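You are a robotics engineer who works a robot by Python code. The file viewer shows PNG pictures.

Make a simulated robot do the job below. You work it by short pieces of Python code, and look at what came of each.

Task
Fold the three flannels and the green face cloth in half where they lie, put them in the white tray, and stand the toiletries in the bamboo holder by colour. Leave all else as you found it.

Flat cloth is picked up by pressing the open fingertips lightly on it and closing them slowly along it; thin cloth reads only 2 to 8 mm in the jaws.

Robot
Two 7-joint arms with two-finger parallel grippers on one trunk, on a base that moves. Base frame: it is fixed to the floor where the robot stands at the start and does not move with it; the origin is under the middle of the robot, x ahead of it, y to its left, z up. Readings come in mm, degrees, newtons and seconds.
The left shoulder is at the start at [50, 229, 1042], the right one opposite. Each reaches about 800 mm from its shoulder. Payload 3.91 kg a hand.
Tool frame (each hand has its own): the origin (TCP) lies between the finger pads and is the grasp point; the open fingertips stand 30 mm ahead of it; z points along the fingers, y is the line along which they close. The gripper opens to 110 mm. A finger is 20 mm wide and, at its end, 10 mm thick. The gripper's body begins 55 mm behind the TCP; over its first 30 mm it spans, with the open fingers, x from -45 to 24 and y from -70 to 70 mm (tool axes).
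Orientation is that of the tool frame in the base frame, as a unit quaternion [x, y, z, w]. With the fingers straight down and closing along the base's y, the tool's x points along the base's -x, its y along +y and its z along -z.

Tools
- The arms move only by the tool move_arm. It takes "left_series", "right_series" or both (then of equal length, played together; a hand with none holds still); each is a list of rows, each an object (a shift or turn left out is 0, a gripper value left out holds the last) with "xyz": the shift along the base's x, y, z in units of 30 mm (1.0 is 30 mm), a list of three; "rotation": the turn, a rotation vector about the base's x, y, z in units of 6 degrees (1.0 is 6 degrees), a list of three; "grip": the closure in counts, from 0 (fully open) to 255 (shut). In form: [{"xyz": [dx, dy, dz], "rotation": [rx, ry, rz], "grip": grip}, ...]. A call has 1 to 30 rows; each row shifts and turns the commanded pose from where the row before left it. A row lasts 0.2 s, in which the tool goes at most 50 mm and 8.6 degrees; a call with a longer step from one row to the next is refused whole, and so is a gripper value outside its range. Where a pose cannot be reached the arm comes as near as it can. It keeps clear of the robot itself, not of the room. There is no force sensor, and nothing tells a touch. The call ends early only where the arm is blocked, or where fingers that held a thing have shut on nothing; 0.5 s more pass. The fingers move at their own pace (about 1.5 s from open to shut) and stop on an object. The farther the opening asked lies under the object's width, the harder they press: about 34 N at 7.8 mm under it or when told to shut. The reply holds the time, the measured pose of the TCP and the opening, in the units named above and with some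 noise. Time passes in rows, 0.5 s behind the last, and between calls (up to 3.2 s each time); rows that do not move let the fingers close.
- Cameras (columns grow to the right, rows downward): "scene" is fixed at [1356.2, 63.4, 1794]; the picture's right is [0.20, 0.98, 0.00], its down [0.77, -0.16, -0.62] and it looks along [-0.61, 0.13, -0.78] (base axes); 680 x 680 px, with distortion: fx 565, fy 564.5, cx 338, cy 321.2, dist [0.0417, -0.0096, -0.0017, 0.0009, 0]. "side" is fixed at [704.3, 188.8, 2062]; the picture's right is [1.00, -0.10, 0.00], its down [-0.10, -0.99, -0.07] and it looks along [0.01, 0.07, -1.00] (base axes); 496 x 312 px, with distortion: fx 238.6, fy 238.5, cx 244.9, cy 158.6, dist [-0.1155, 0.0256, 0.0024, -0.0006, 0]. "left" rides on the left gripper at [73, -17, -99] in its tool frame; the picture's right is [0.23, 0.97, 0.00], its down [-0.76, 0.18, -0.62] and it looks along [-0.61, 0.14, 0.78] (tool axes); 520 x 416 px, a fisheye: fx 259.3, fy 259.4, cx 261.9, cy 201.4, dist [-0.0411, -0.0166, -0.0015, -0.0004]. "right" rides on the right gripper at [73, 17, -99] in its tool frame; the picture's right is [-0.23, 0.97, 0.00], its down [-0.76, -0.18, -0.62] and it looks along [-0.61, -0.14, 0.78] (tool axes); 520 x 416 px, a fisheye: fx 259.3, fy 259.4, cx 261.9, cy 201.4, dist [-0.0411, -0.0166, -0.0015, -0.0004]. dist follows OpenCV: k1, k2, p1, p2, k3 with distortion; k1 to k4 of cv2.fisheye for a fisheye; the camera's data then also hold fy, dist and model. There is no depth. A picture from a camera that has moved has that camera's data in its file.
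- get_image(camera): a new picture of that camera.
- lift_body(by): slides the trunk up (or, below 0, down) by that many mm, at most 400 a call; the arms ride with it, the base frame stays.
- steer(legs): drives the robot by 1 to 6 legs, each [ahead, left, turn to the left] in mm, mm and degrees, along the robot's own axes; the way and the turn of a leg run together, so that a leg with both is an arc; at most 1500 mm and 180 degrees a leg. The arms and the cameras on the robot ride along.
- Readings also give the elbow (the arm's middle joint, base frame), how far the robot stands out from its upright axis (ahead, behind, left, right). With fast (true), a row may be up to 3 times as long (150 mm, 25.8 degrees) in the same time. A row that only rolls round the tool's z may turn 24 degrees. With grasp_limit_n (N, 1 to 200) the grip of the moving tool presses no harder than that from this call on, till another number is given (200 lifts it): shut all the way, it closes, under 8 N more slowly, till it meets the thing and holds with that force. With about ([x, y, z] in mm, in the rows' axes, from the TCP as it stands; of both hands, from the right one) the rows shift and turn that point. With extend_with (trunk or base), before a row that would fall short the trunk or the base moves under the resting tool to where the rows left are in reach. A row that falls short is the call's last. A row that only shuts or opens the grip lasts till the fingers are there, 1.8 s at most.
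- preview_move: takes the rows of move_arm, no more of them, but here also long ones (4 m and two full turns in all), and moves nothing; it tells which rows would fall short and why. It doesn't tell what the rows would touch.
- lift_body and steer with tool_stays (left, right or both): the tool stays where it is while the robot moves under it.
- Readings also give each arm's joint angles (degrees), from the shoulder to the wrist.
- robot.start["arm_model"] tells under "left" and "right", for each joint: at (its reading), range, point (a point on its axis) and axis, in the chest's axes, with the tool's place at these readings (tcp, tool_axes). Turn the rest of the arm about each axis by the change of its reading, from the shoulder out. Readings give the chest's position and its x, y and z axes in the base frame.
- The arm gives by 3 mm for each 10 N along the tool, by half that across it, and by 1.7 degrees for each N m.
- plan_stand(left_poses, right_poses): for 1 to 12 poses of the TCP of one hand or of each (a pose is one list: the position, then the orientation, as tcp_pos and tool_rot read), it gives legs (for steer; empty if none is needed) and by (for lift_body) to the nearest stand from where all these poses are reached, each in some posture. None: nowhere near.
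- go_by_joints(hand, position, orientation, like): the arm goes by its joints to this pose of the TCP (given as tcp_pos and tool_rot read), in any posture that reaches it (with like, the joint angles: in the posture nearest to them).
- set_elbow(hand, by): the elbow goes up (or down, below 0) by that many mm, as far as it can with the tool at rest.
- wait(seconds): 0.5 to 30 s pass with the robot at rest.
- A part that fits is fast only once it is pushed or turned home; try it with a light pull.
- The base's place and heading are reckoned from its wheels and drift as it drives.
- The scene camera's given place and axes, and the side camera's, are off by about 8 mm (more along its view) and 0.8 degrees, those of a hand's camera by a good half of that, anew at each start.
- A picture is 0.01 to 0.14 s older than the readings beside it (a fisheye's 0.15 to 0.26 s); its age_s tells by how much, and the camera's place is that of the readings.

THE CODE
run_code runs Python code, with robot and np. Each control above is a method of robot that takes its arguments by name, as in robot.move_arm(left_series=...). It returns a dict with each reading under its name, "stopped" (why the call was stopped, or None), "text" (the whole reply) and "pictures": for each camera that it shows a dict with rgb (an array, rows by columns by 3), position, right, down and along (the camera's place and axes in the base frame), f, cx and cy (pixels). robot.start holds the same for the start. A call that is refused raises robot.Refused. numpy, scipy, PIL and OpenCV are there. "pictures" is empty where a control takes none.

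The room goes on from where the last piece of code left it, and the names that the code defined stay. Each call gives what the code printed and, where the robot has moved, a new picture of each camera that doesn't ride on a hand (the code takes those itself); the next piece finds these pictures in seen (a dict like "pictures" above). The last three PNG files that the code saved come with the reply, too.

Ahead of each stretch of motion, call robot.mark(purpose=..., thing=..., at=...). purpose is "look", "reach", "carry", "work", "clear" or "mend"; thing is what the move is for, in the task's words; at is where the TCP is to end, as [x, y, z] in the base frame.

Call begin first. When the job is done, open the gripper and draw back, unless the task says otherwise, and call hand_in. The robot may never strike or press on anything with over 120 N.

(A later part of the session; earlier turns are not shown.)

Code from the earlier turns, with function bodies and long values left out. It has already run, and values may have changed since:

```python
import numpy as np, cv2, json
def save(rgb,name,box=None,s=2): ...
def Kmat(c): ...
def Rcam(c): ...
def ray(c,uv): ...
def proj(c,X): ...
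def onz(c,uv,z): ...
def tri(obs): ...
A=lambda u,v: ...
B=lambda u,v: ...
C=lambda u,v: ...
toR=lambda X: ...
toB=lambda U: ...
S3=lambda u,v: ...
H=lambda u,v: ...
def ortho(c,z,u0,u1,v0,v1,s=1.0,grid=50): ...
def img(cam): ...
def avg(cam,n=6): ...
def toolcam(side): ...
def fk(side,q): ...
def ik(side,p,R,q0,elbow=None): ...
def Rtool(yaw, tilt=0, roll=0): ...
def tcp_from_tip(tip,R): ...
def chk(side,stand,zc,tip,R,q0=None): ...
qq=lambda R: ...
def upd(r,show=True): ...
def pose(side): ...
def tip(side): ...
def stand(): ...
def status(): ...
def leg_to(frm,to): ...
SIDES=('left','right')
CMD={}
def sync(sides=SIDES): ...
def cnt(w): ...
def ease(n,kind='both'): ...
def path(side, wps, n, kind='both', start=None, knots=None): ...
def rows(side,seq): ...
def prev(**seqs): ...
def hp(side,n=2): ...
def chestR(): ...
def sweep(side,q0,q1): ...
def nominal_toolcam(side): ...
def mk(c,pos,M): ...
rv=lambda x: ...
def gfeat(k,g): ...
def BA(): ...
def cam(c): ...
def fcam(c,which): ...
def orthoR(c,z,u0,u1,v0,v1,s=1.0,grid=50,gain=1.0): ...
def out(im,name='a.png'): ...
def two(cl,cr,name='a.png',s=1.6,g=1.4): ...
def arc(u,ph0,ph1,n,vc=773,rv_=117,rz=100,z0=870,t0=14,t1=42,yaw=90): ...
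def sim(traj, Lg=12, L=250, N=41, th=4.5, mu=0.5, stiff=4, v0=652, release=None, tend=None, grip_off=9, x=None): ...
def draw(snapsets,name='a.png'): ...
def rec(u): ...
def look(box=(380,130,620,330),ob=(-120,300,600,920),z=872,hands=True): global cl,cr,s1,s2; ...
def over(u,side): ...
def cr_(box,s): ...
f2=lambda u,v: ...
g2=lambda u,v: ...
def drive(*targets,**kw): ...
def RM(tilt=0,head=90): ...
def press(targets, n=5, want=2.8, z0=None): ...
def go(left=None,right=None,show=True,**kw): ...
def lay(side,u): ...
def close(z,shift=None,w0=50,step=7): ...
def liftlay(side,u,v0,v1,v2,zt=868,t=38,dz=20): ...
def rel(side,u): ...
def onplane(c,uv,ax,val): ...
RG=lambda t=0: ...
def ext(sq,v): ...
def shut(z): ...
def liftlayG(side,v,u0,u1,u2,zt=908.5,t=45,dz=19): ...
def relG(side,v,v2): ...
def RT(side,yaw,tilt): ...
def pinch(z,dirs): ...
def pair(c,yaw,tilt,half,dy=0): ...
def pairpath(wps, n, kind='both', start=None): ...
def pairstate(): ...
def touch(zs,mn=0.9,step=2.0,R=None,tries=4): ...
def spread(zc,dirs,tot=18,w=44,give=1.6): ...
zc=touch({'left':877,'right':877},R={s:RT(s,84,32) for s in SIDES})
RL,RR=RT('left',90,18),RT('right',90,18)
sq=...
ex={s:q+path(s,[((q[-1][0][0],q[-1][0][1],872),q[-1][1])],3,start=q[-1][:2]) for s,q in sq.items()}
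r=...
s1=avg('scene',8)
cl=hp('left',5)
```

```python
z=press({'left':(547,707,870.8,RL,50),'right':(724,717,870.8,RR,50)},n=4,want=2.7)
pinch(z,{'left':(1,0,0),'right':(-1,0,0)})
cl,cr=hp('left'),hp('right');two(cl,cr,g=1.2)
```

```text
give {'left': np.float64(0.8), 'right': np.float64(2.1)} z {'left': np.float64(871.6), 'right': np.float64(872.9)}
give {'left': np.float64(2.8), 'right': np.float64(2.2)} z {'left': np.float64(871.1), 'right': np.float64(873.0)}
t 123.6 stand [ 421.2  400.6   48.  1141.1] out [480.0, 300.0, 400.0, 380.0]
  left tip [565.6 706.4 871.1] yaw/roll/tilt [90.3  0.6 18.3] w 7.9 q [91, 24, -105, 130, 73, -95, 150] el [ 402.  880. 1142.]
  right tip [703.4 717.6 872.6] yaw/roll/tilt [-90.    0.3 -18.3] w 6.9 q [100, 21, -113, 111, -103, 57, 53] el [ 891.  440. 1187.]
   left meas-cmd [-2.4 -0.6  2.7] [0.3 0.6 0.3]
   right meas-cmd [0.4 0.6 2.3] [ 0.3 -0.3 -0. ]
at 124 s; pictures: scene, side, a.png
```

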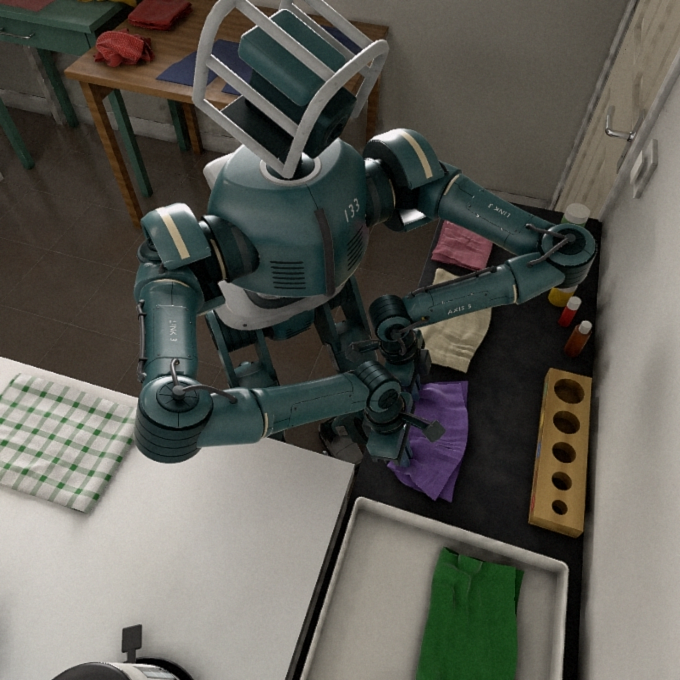

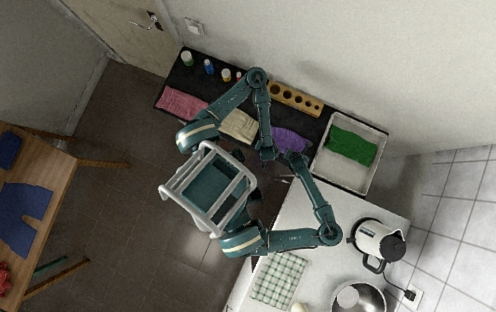

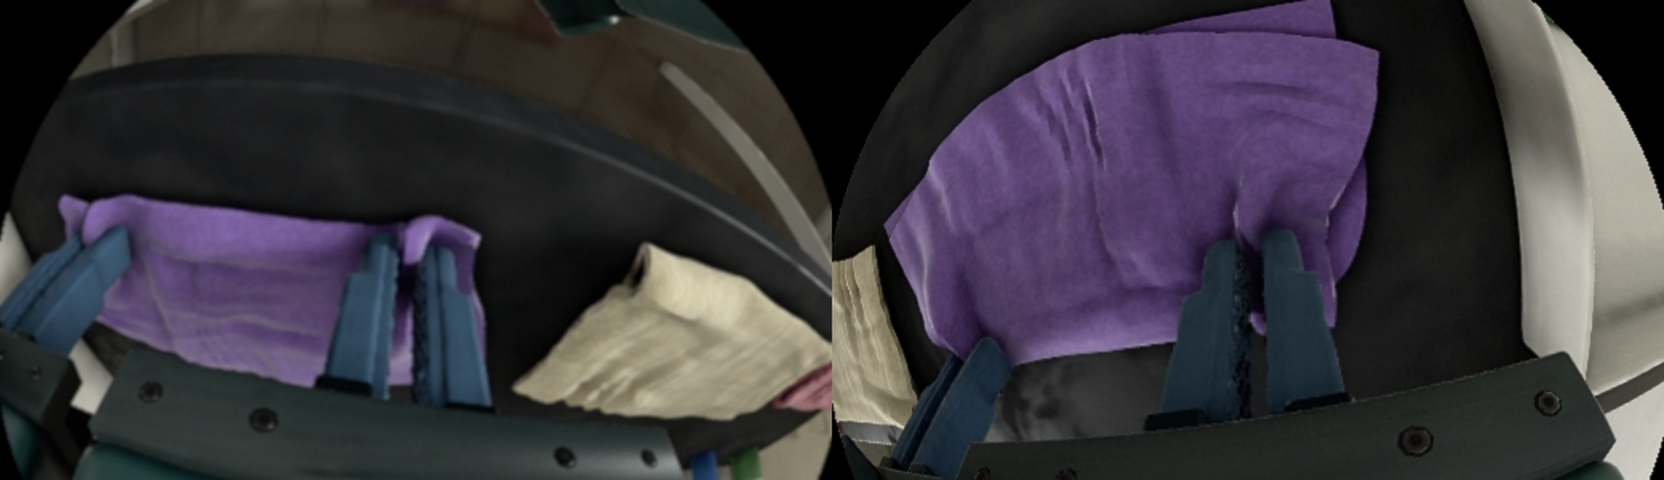

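```python
CMD['left']=(CMD['left'][0],CMD['left'][1])
ps=pairstate();print(ps);h=69
sq=pairpath([ps,((640,735,960),93,18,h,-3),((665,775,1040),92,22,h,-3),((800,840,1060),91,34,h,-8),((955,930,1030),91,46,h,-14)],20)
r=prev(**sq)
if 'every row' in r['text']:
    robot.mark(purpose='carry',thing='purple flannel',at=toB((1022,812,915)).tolist())
    r=go(**sq)
    look(box=(300,440,640,680),ob=(760,1140,620,1020),z=872)
```

```text
(array([635.5       , 712.        , 869.37987048]), np.float64(94.23639479905886), np.float64(18.0), np.float64(67.68493185340442), np.float64(-4.236394799058857))
left_series 20 max step 32.6 2.9
right_series 20 max step 32.3 2.9
every row is in reach
t 128.3 stand [ 422.   401.3   48.  1140.7] out [810.0, 300.0, 300.0, 300.0]
  left tip [ 885.5  928.5 1029.2] yaw/roll/tilt [77.3 -0.1 46. ] w 7.3 q [100, -14, -106, 34, 66, -78, 81] el [ 551.  745. 1186.]
  right tip [1022.5  930.2 1028.1] yaw/roll/tilt [-102.6   -0.2  -46. ] w 6.5 q [94, -2, -88, 8, -74, 51, -25] el [ 811.  534. 1161.]
   left meas-cmd [-0.5 -0.3 -0.8] [-0.1 -0.1  0.3]
   right meas-cmd [-1.5 -1.  -1.9] [0.  0.2 0.4]
at 130 s; pictures: scene, side, b.png, c.png, a.png
```

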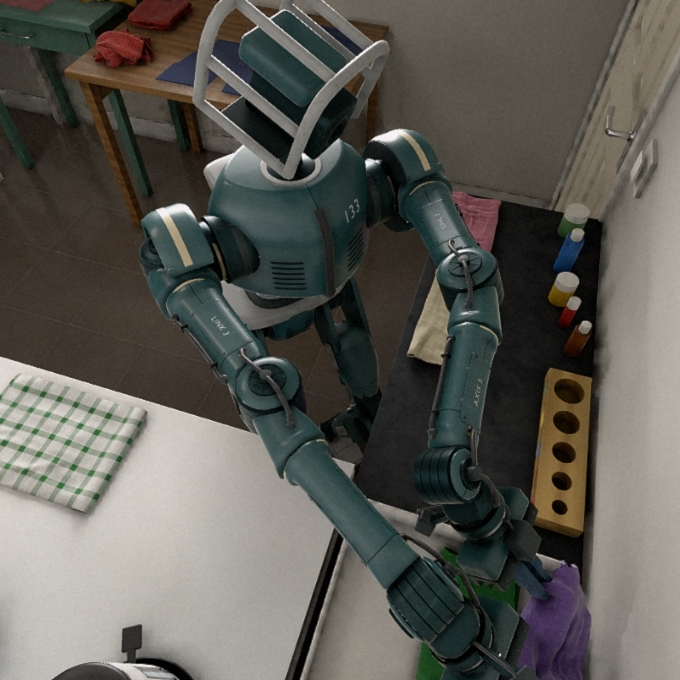

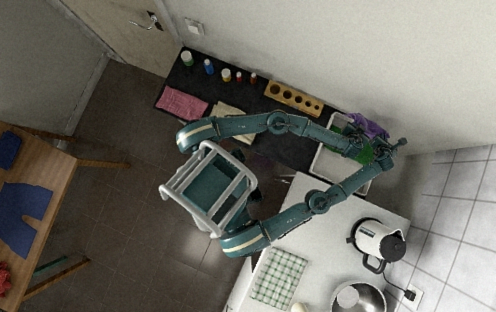

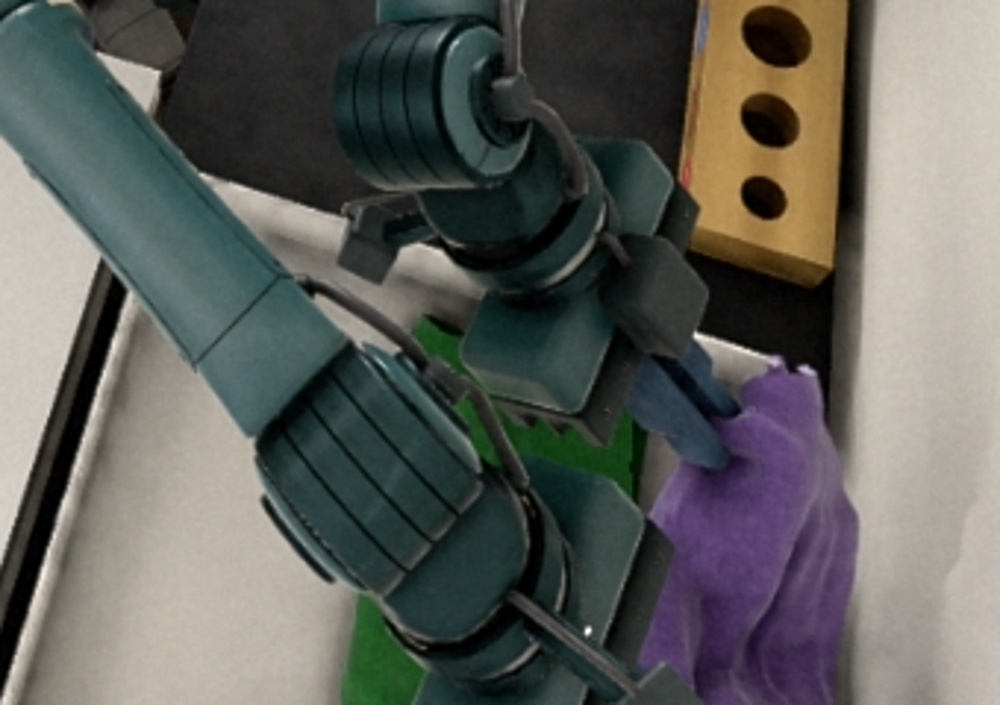

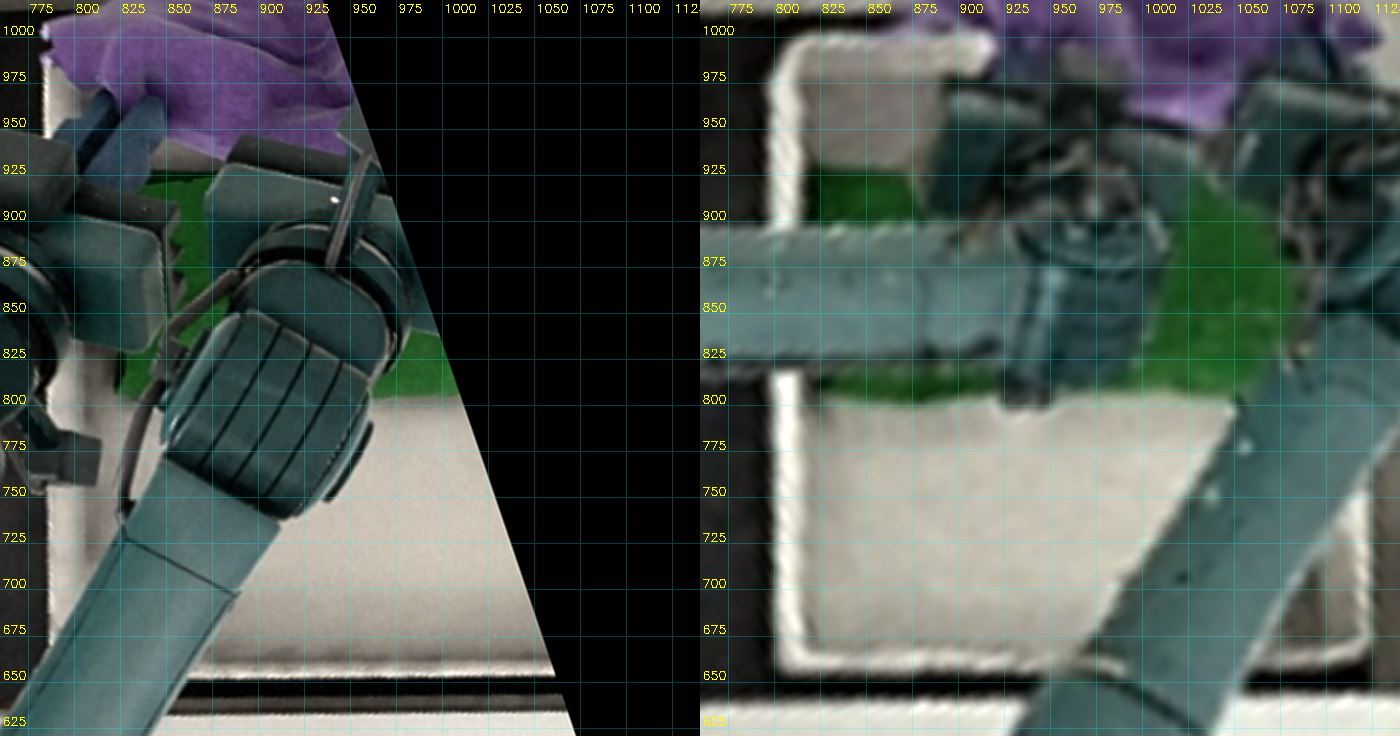

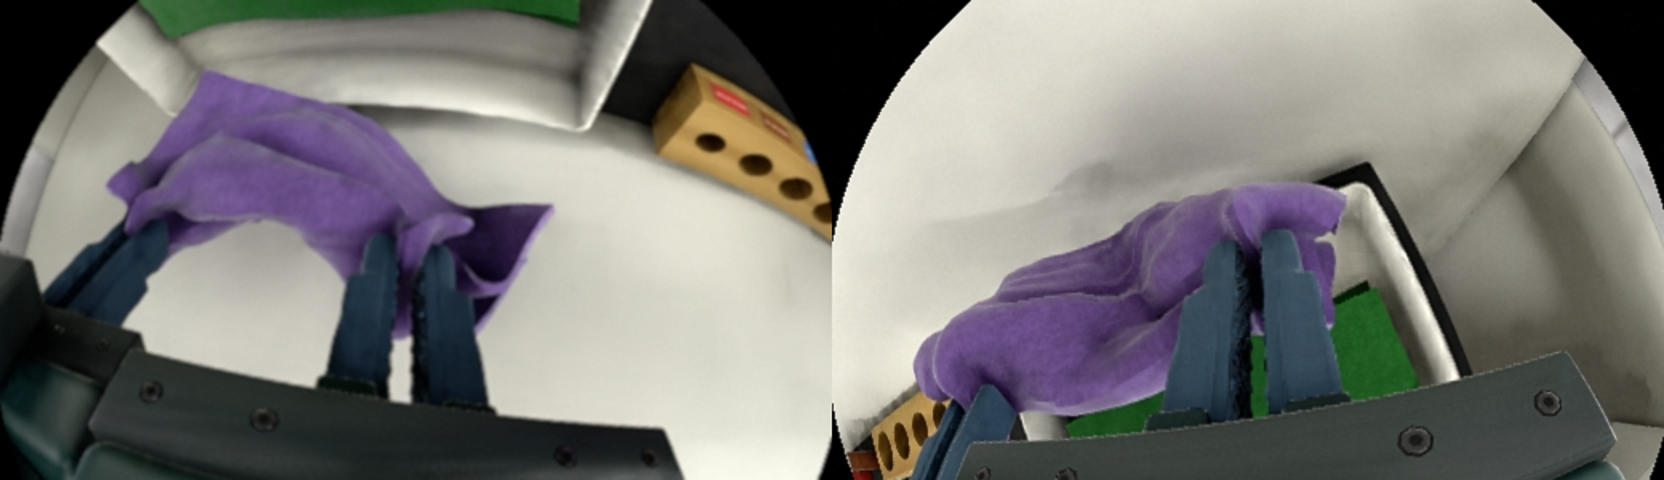

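```python
ps=pairstate()
sq=pairpath([ps,((955,928,985),91,46,h,-14),((955,905,952),91,42,h,-13),((955,866,918),91,35,h,-11),((955,828,892),91,29,h,-9)],14)
r=prev(**sq)
if 'every row' in r['text']:
    r=go(**sq)
    look(box=(300,440,640,680),ob=(760,1140,620,1020),z=880)
```

```text
left_series 14 max step 15.1 2.2
right_series 14 max step 15.1 2.2
every row is in reach
t 133.0 stand [ 421.9  401.3   48.  1140.6] out [750.0, 300.0, 300.0, 370.0]
  left tip [886.  826.6 891.6] yaw/roll/tilt [82.  0. 29.] w 7.3 q [87, -23, -103, 27, 70, -80, 88] el [ 573.  707. 1122.]
  right tip [1023.9  829.2  892.9] yaw/roll/tilt [-98.    0.1 -29.5] w 6.5 q [85, 20, -91, 42, -84, 56, -14] el [ 889.  448. 1114.]
   left meas-cmd [-0.1 -0.2 -0.4] [ 0.  0. -0.]
   right meas-cmd [-0.1  0.   0.9] [ 0.5 -0.1 -0. ]
at 133 s; pictures: scene, side, b.png, c.png, a.png
```

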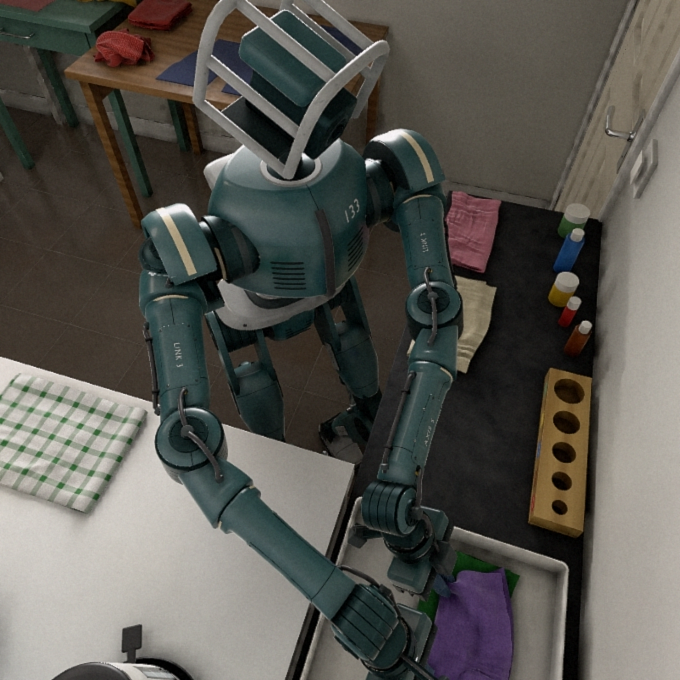

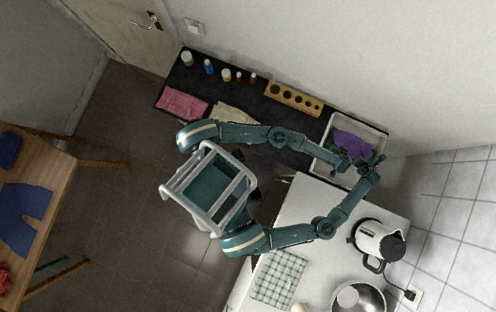

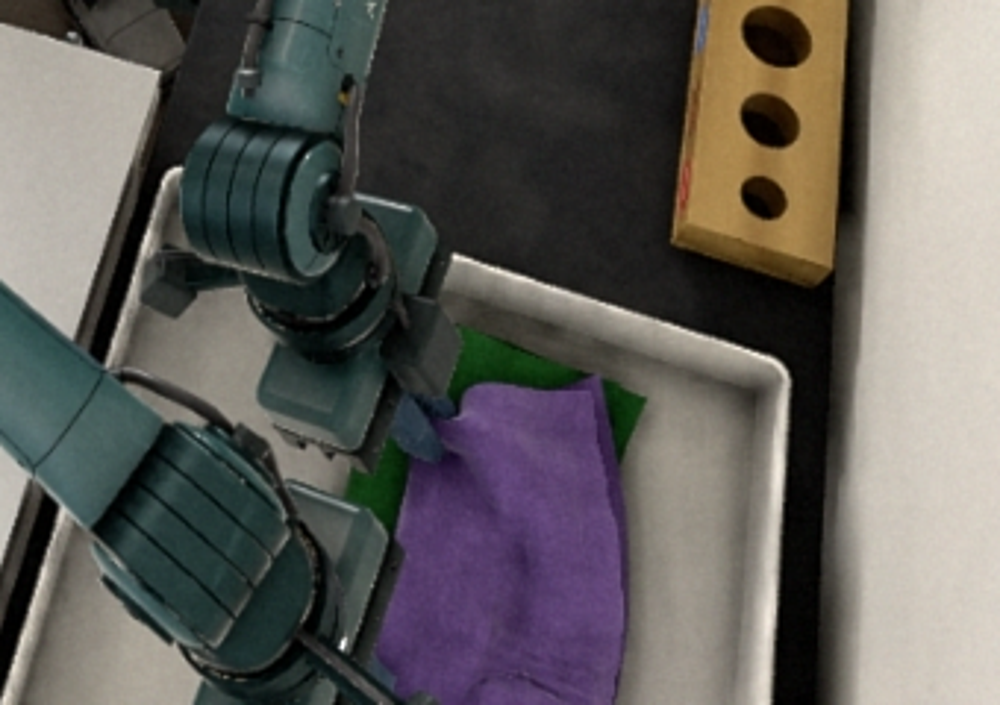

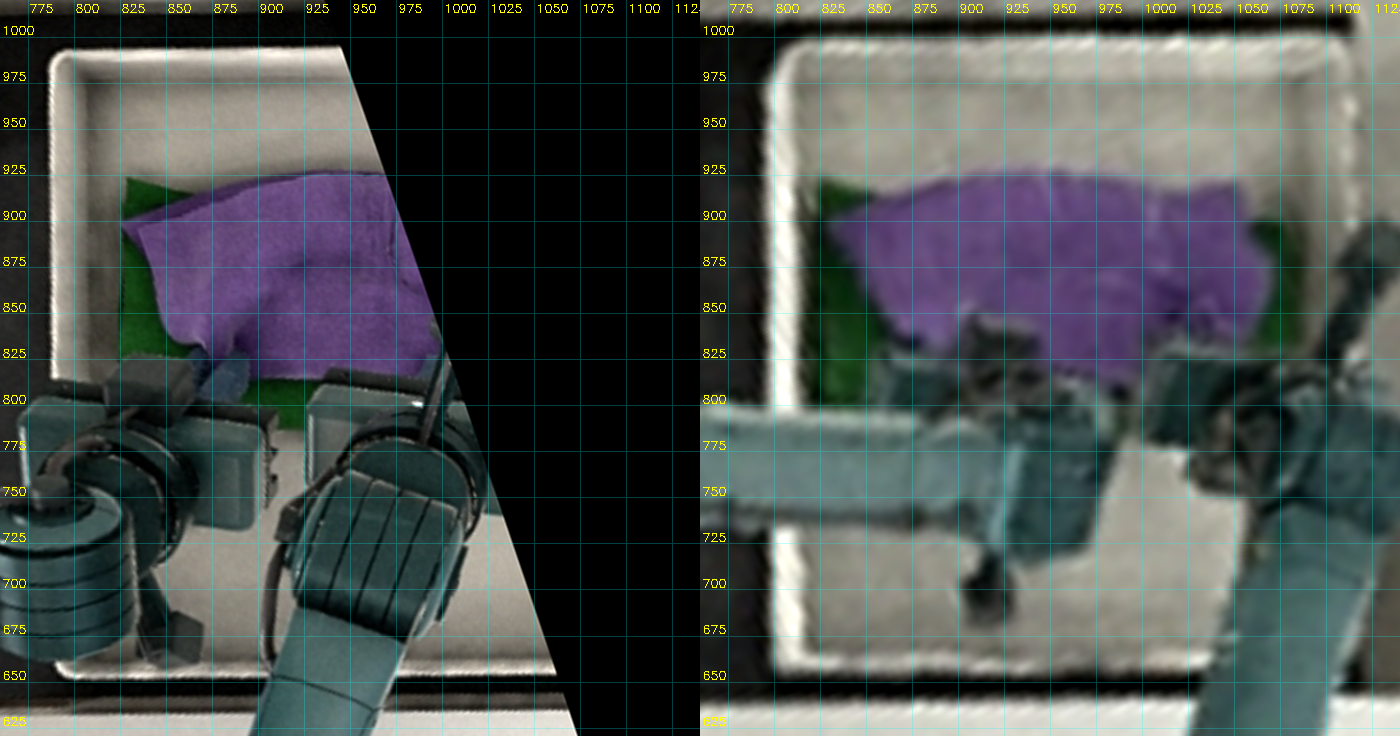

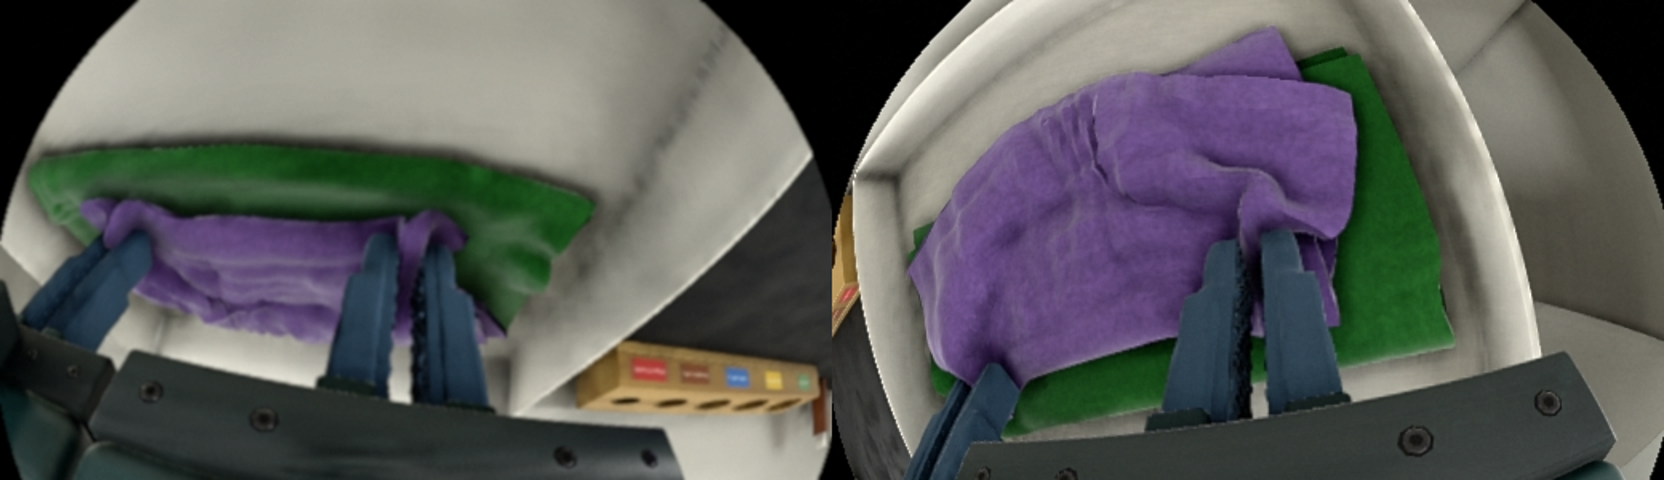

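```python
zc=touch({'left':883,'right':885},R={s:RT(s,85,28) for s in SIDES})
sq=spread(zc,{'left':(-1,0,0),'right':(1,0,0)},tot=21,w=50,give=1.8)
for s in SIDES:
    t,R=sq[s][-1][:2]
    sq[s]+=path(s,[(t+[-3,-8,35],R,50),(t+[-25,-30,95],RT(s,85,28),50)],4,'out',start=(t,R))
r=prev(**sq)
if 'every row' in r['text']:
    robot.mark(purpose='clear',thing='purple flannel',at=toB(tcp_from_tip(*sq['right'][-1][:2])).tolist())
    r=go(**sq)
    look(box=(300,440,640,680),ob=(760,1140,620,1020),z=880)
```

```text
give {'left': 3.7, 'right': 1.5} z {'left': 886.3, 'right': 887.0}
left_series 10 max step 29.7 0.0
right_series 10 max step 29.7 0.0
every row is in reach
t 136.5 stand [ 422.3  401.5   48.  1136.3] out [730.0, 300.0, 300.0, 410.0]
  left tip [838.1 796.5 990.3] yaw/roll/tilt [83.7  0.1 28.5] w 50.2 q [93, -9, -85, 58, 62, -101, 99] el [ 538.  772. 1155.]
  right tip [1020.4  799.   988.3] yaw/roll/tilt [-95.1   0.1 -28.3] w 49.8 q [94, 27, -89, 53, -83, 67, -12] el [ 908.  413. 1158.]
   left meas-cmd [-1.9 -0.3  1.8] [ 0.5  0.1 -1.3]
   right meas-cmd [ 0.4 -0.2 -1. ] [ 0.3 -0.1 -0.1]
at 136 s; pictures: scene, side, b.png, c.png, a.png
```

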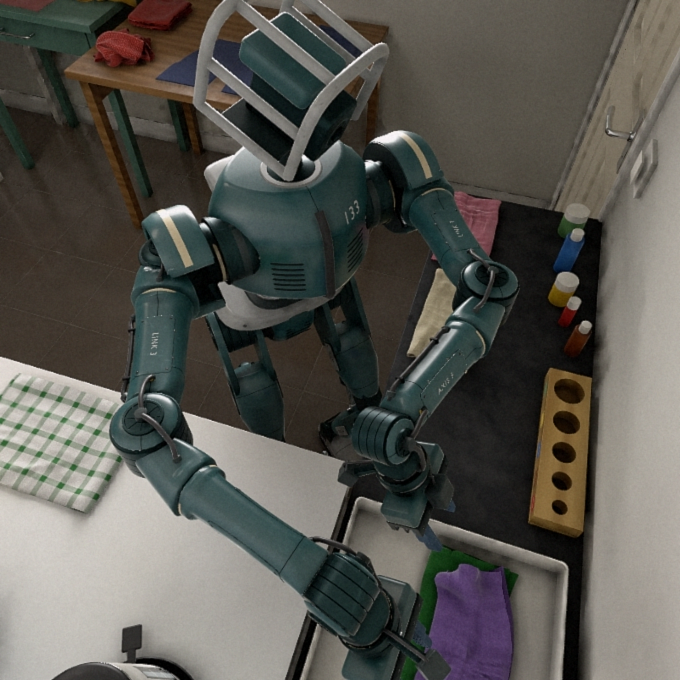

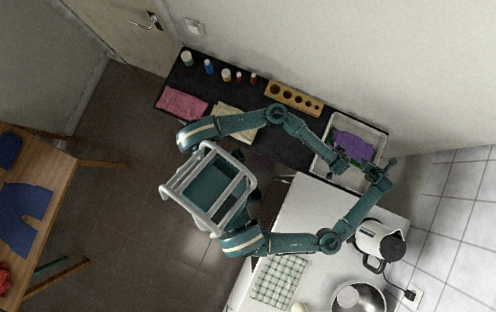

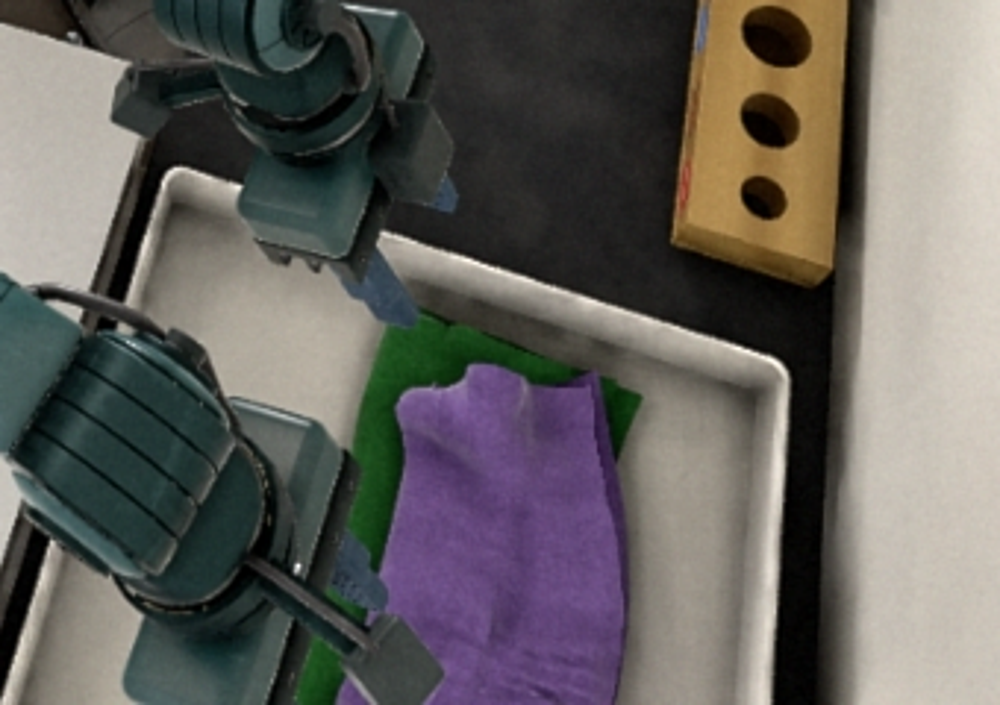

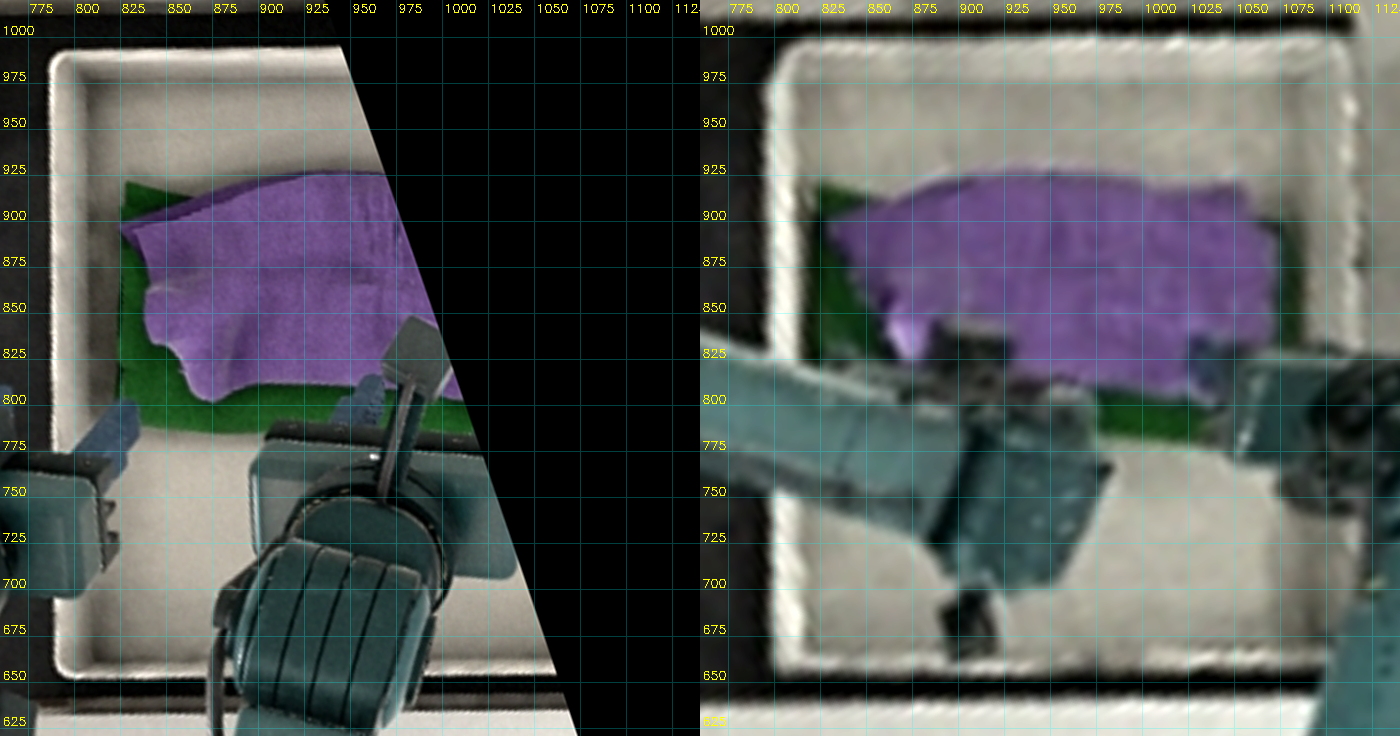

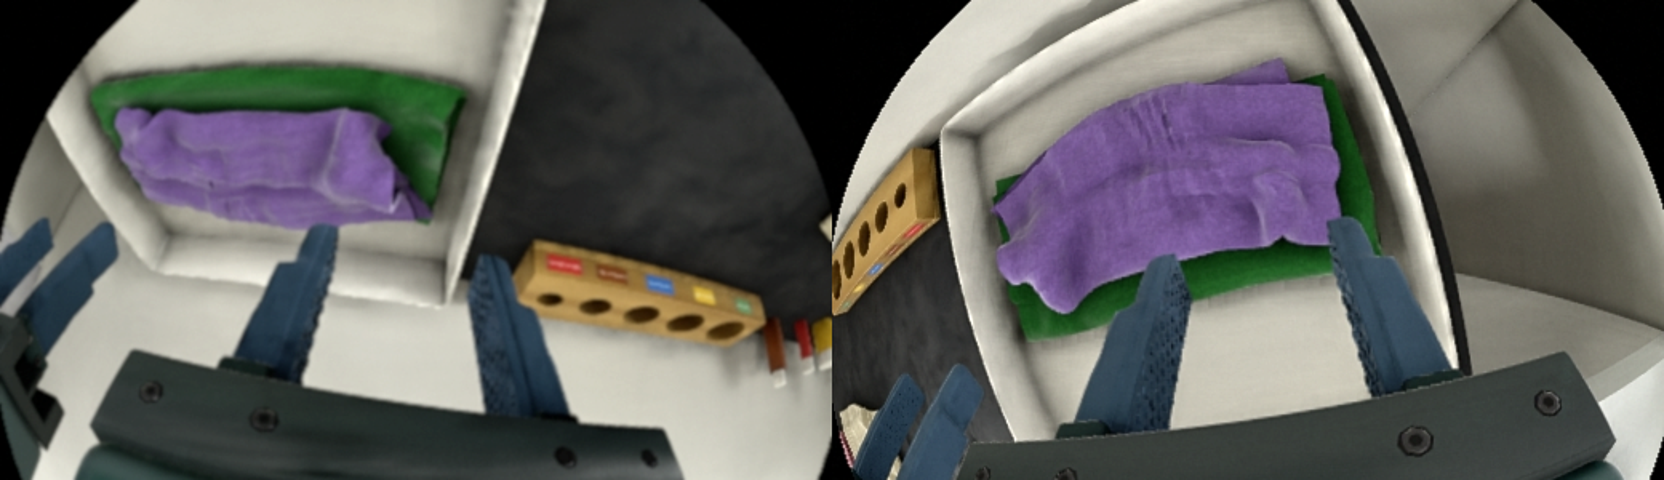

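```python
cl,cr=hp('left',5),hp('right',5);CL,CR=cam(cl),cam(cr)
save(np.clip(cl['rgbf']*1.4,0,255),'a.png',(40,20,320,160),5)
out(np.vstack([orthoR(c,884,800,1120,760,960,3.5,20,1.3) for c in(CL,CR)]),'b.png')
s1=avg('scene',6);save(np.clip(s1['rgbf']*1.5,0,255),'c.png',(410,535,530,680),8)
```

```text
at 136 s; pictures: a.png, b.png, c.png
```

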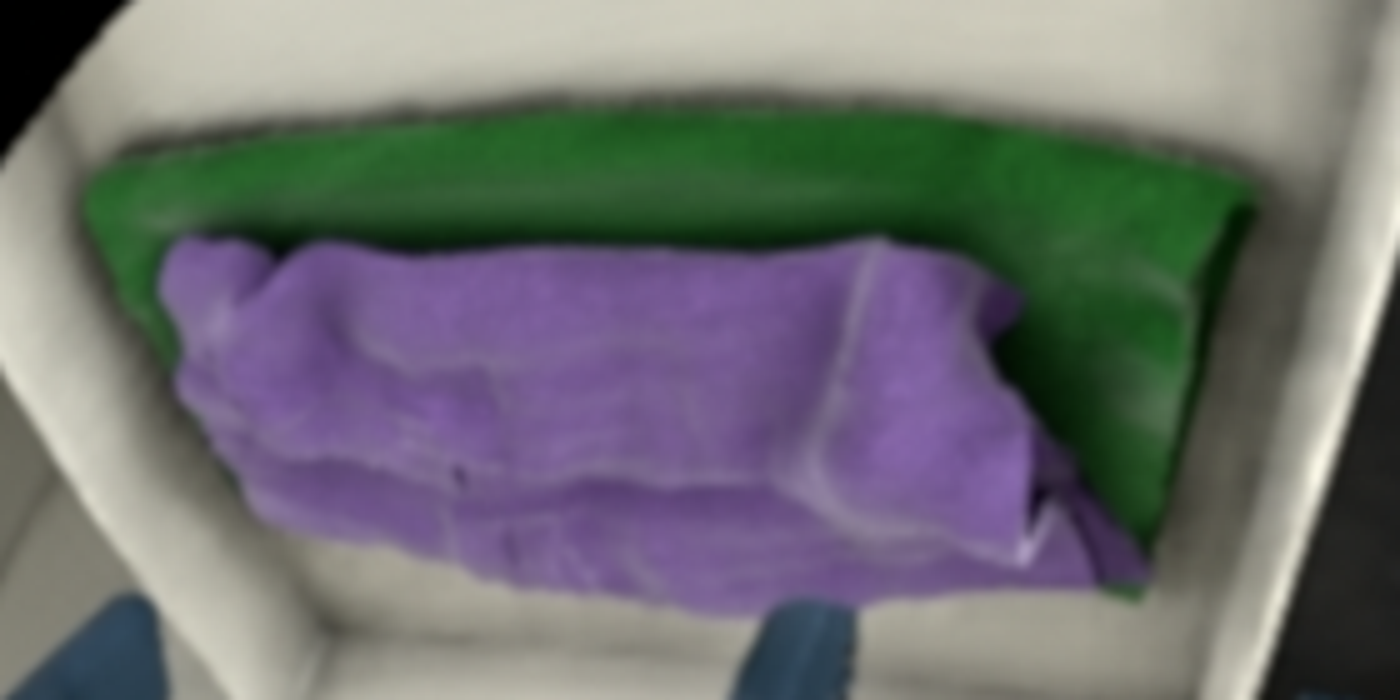

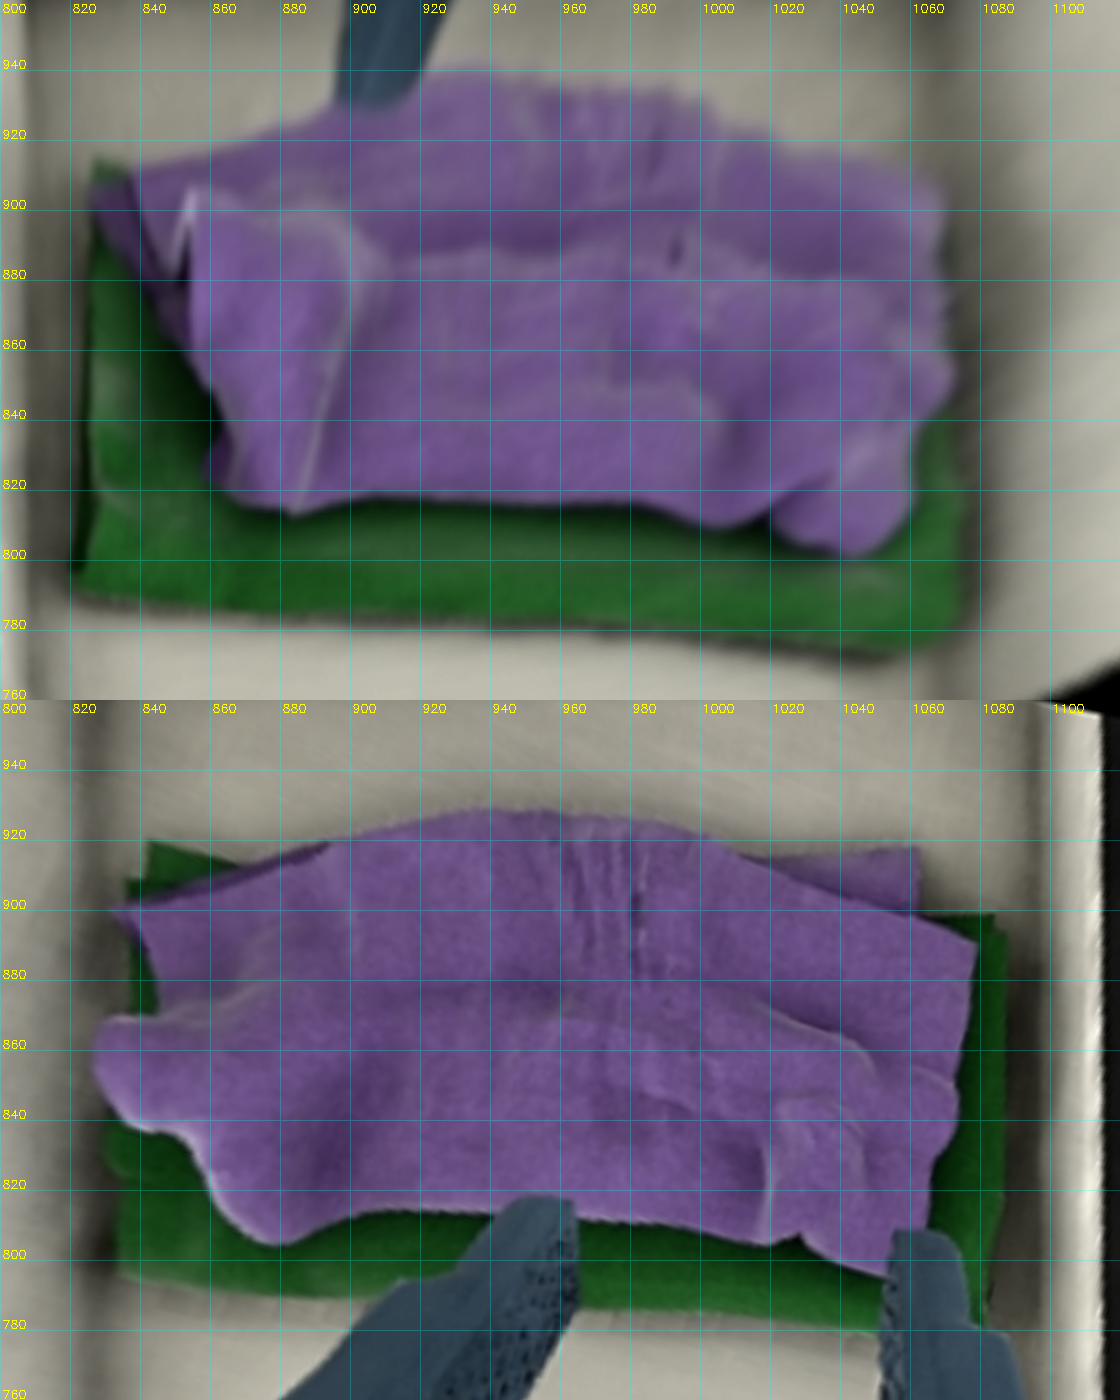

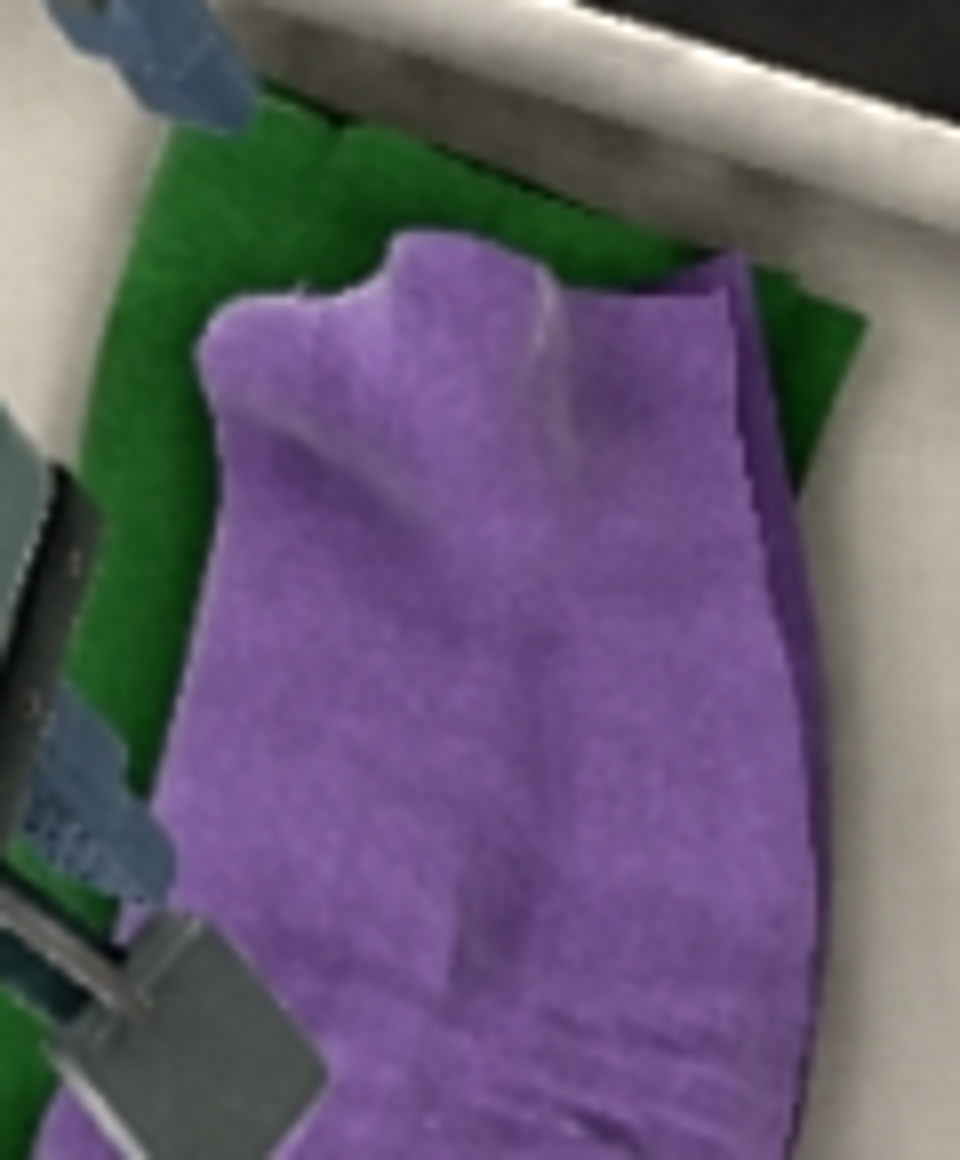

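```python
RL,RR=RT('left',86,27),RT('right',86,27)
sync()
sq={'left':path('left',[((864,828,925),RL,12),((866,833,886),RL,12)],6),'right':path('right',[((1040,815,925),RR,12),((1043,819,885),RR,12)],6)}
r=prev(**sq)
if 'every row' in r['text']:
    robot.mark(purpose='mend',thing='purple flannel',at=toB(tcp_from_tip((838,808,886),RL)).tolist())
    r=go(**sq)
    cl,cr=hp('left'),hp('right');two(cl,cr,g=1.2)
```

```text
left_series 6 max step 26.2 0.9
right_series 6 max step 24.4 0.6
every row is in reach
t 138.1 stand [ 421.3  400.5   48.  1137. ] out [760.0, 300.0, 300.0, 350.0]
  left tip [866.9 831.9 888.7] yaw/roll/tilt [86.1 -0.4 27.1] w 12.2 q [83, -16, -88, 36, 56, -87, 92] el [ 558.  735. 1103.]
  right tip [1042.   819.8  888.2] yaw/roll/tilt [-93.9  -0.2 -27.2] w 11.8 q [84, 16, -88, 29, -80, 61, -28] el [ 876.  467. 1108.]
   left meas-cmd [ 0.9 -1.1  2.7] [ 0.1 -0.5  0.1]
   right meas-cmd [-1.   0.8  3.2] [0.2 0.2 0.1]
at 138 s; pictures: scene, side, a.png
```

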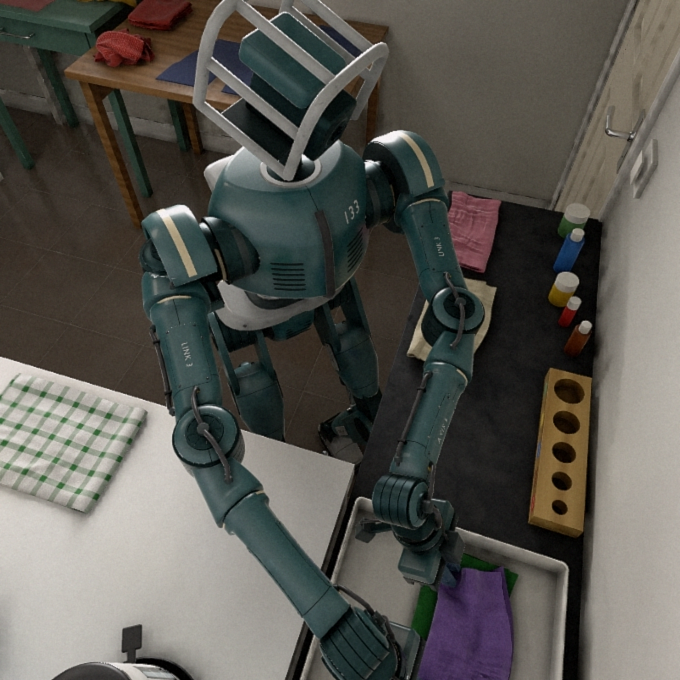

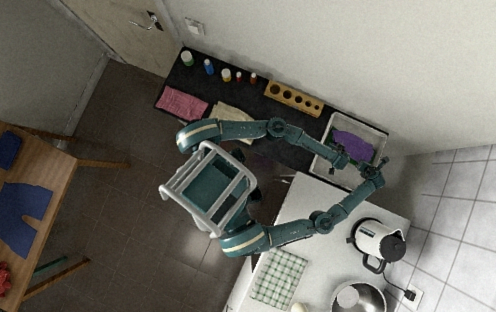

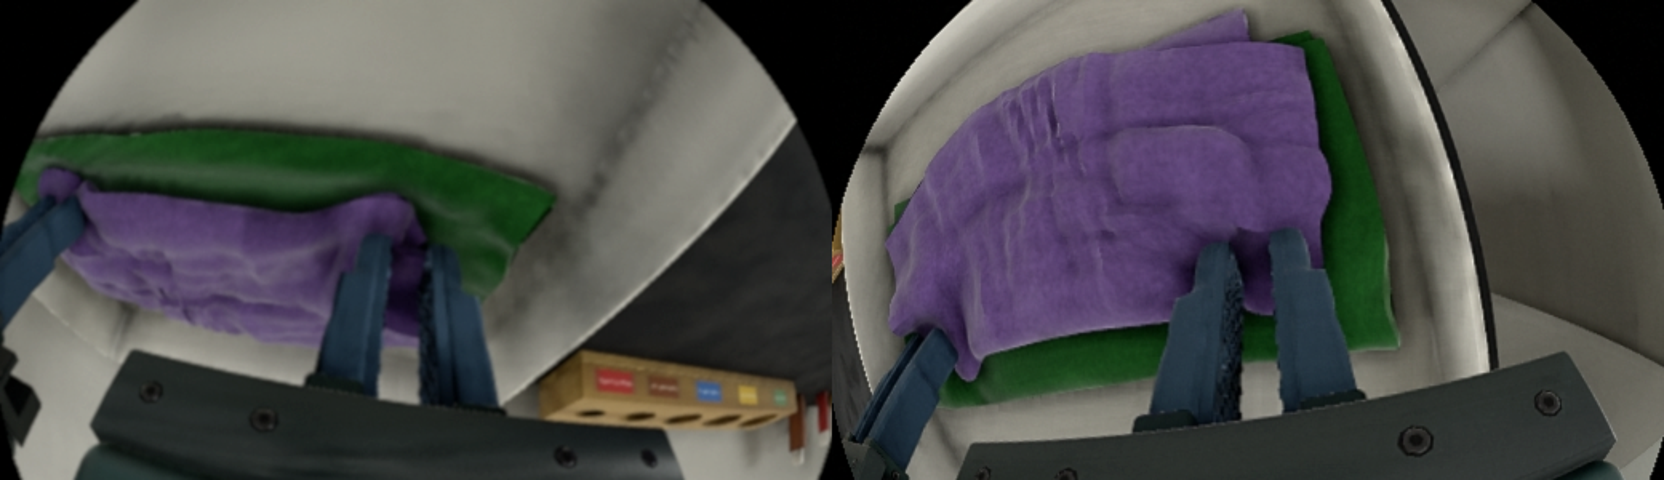

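```python
sq={'left':path('left',[((839,828,886.8),RL,12)],5,'none'),'right':path('right',[((1066,816,886.2),RR,12)],5,'none')}
for s in SIDES:
    t,R=sq[s][-1][:2];sq[s]+=[(t+[0,0,9],R,12)]
    sq[s]+=path(s,[(t+[0,-5,40],R,12),(t+[0 if s=='left' else -45,-28,100],R,50)],4,'out',start=(t+[0,0,9],R))
r=prev(**sq)
if 'every row' in r['text']:
    r=go(**sq)
    cl,cr=hp('left',3),hp('right',3);CL,CR=cam(cl),cam(cr);two(cl,cr,g=1.2)
    out(np.vstack([orthoR(c,884,800,1120,760,960,3.5,20,1.3) for c in(CL,CR)]),'b.png')
```

```text
left_series 10 max step 27.3 0.0
right_series 10 max step 33.4 0.0
right hand would fall short: row 5 (row 5: the arm is stretched; short by 5.0 mm and 0.0 degrees; another posture of the arm reaches the last pose; with extend_with the robot looks for a place from which the rows are in reach)
at 138 s; pictures: scene, side
```

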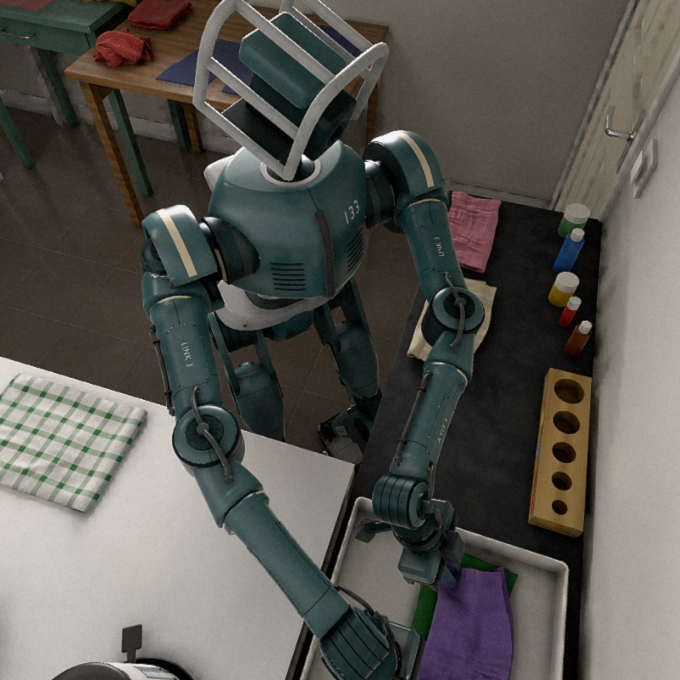

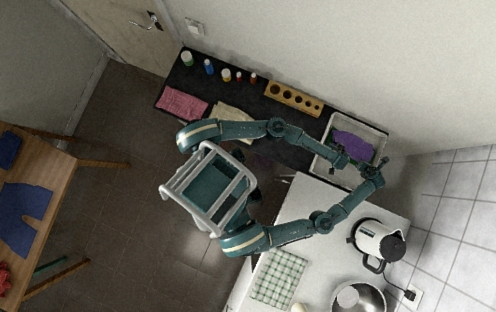

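```python
RR2=RT('right',80,31)
sq={'left':path('left',[((839,828,886.8),RL,12)],5,'none'),'right':path('right',[((1066,816,886.7),RR2,12)],5,'none')}
for s in SIDES:
    t,R=sq[s][-1][:2];sq[s]+=[(t+[0,0,9],R,12)]
    sq[s]+=path(s,[(t+[0,-5,40],R,12),(t+[0 if s=='left' else -45,-28,100],R,50)],4,'out',start=(t+[0,0,9],R))
r=prev(**sq)
if 'every row' in r['text']:
    r=go(**sq)
    cl,cr=hp('left',3),hp('right',3);CL,CR=cam(cl),cam(cr);two(cl,cr,g=1.2)
    out(np.vstack([orthoR(c,884,800,1120,760,960,3.5,20,1.3) for c in(CL,CR)]),'b.png')
```

```text
left_series 10 max step 27.3 0.0
right_series 10 max step 33.4 1.4
every row is in reach
t 140.6 stand [ 421.9  401.4   48.  1138.4] out [710.0, 300.0, 300.0, 440.0]
  left tip [839.1 799.5 986.8] yaw/roll/tilt [86.  -0.4 26.9] w 50.2 q [92, -9, -84, 56, 62, -101, 99] el [ 540.  769. 1153.]
  right tip [1020.8  788.4  987. ] yaw/roll/tilt [-99.8   0.1 -30.8] w 49.8 q [94, 32, -90, 62, -86, 62, -3] el [ 918.  389. 1158.]
   left meas-cmd [ 0.1 -0.5  0. ] [-0.1 -0.4 -0. ]
   right meas-cmd [-0.2  0.4  0.3] [-0.2 -0.1  0.2]
at 141 s; pictures: scene, side, a.png, b.png
```

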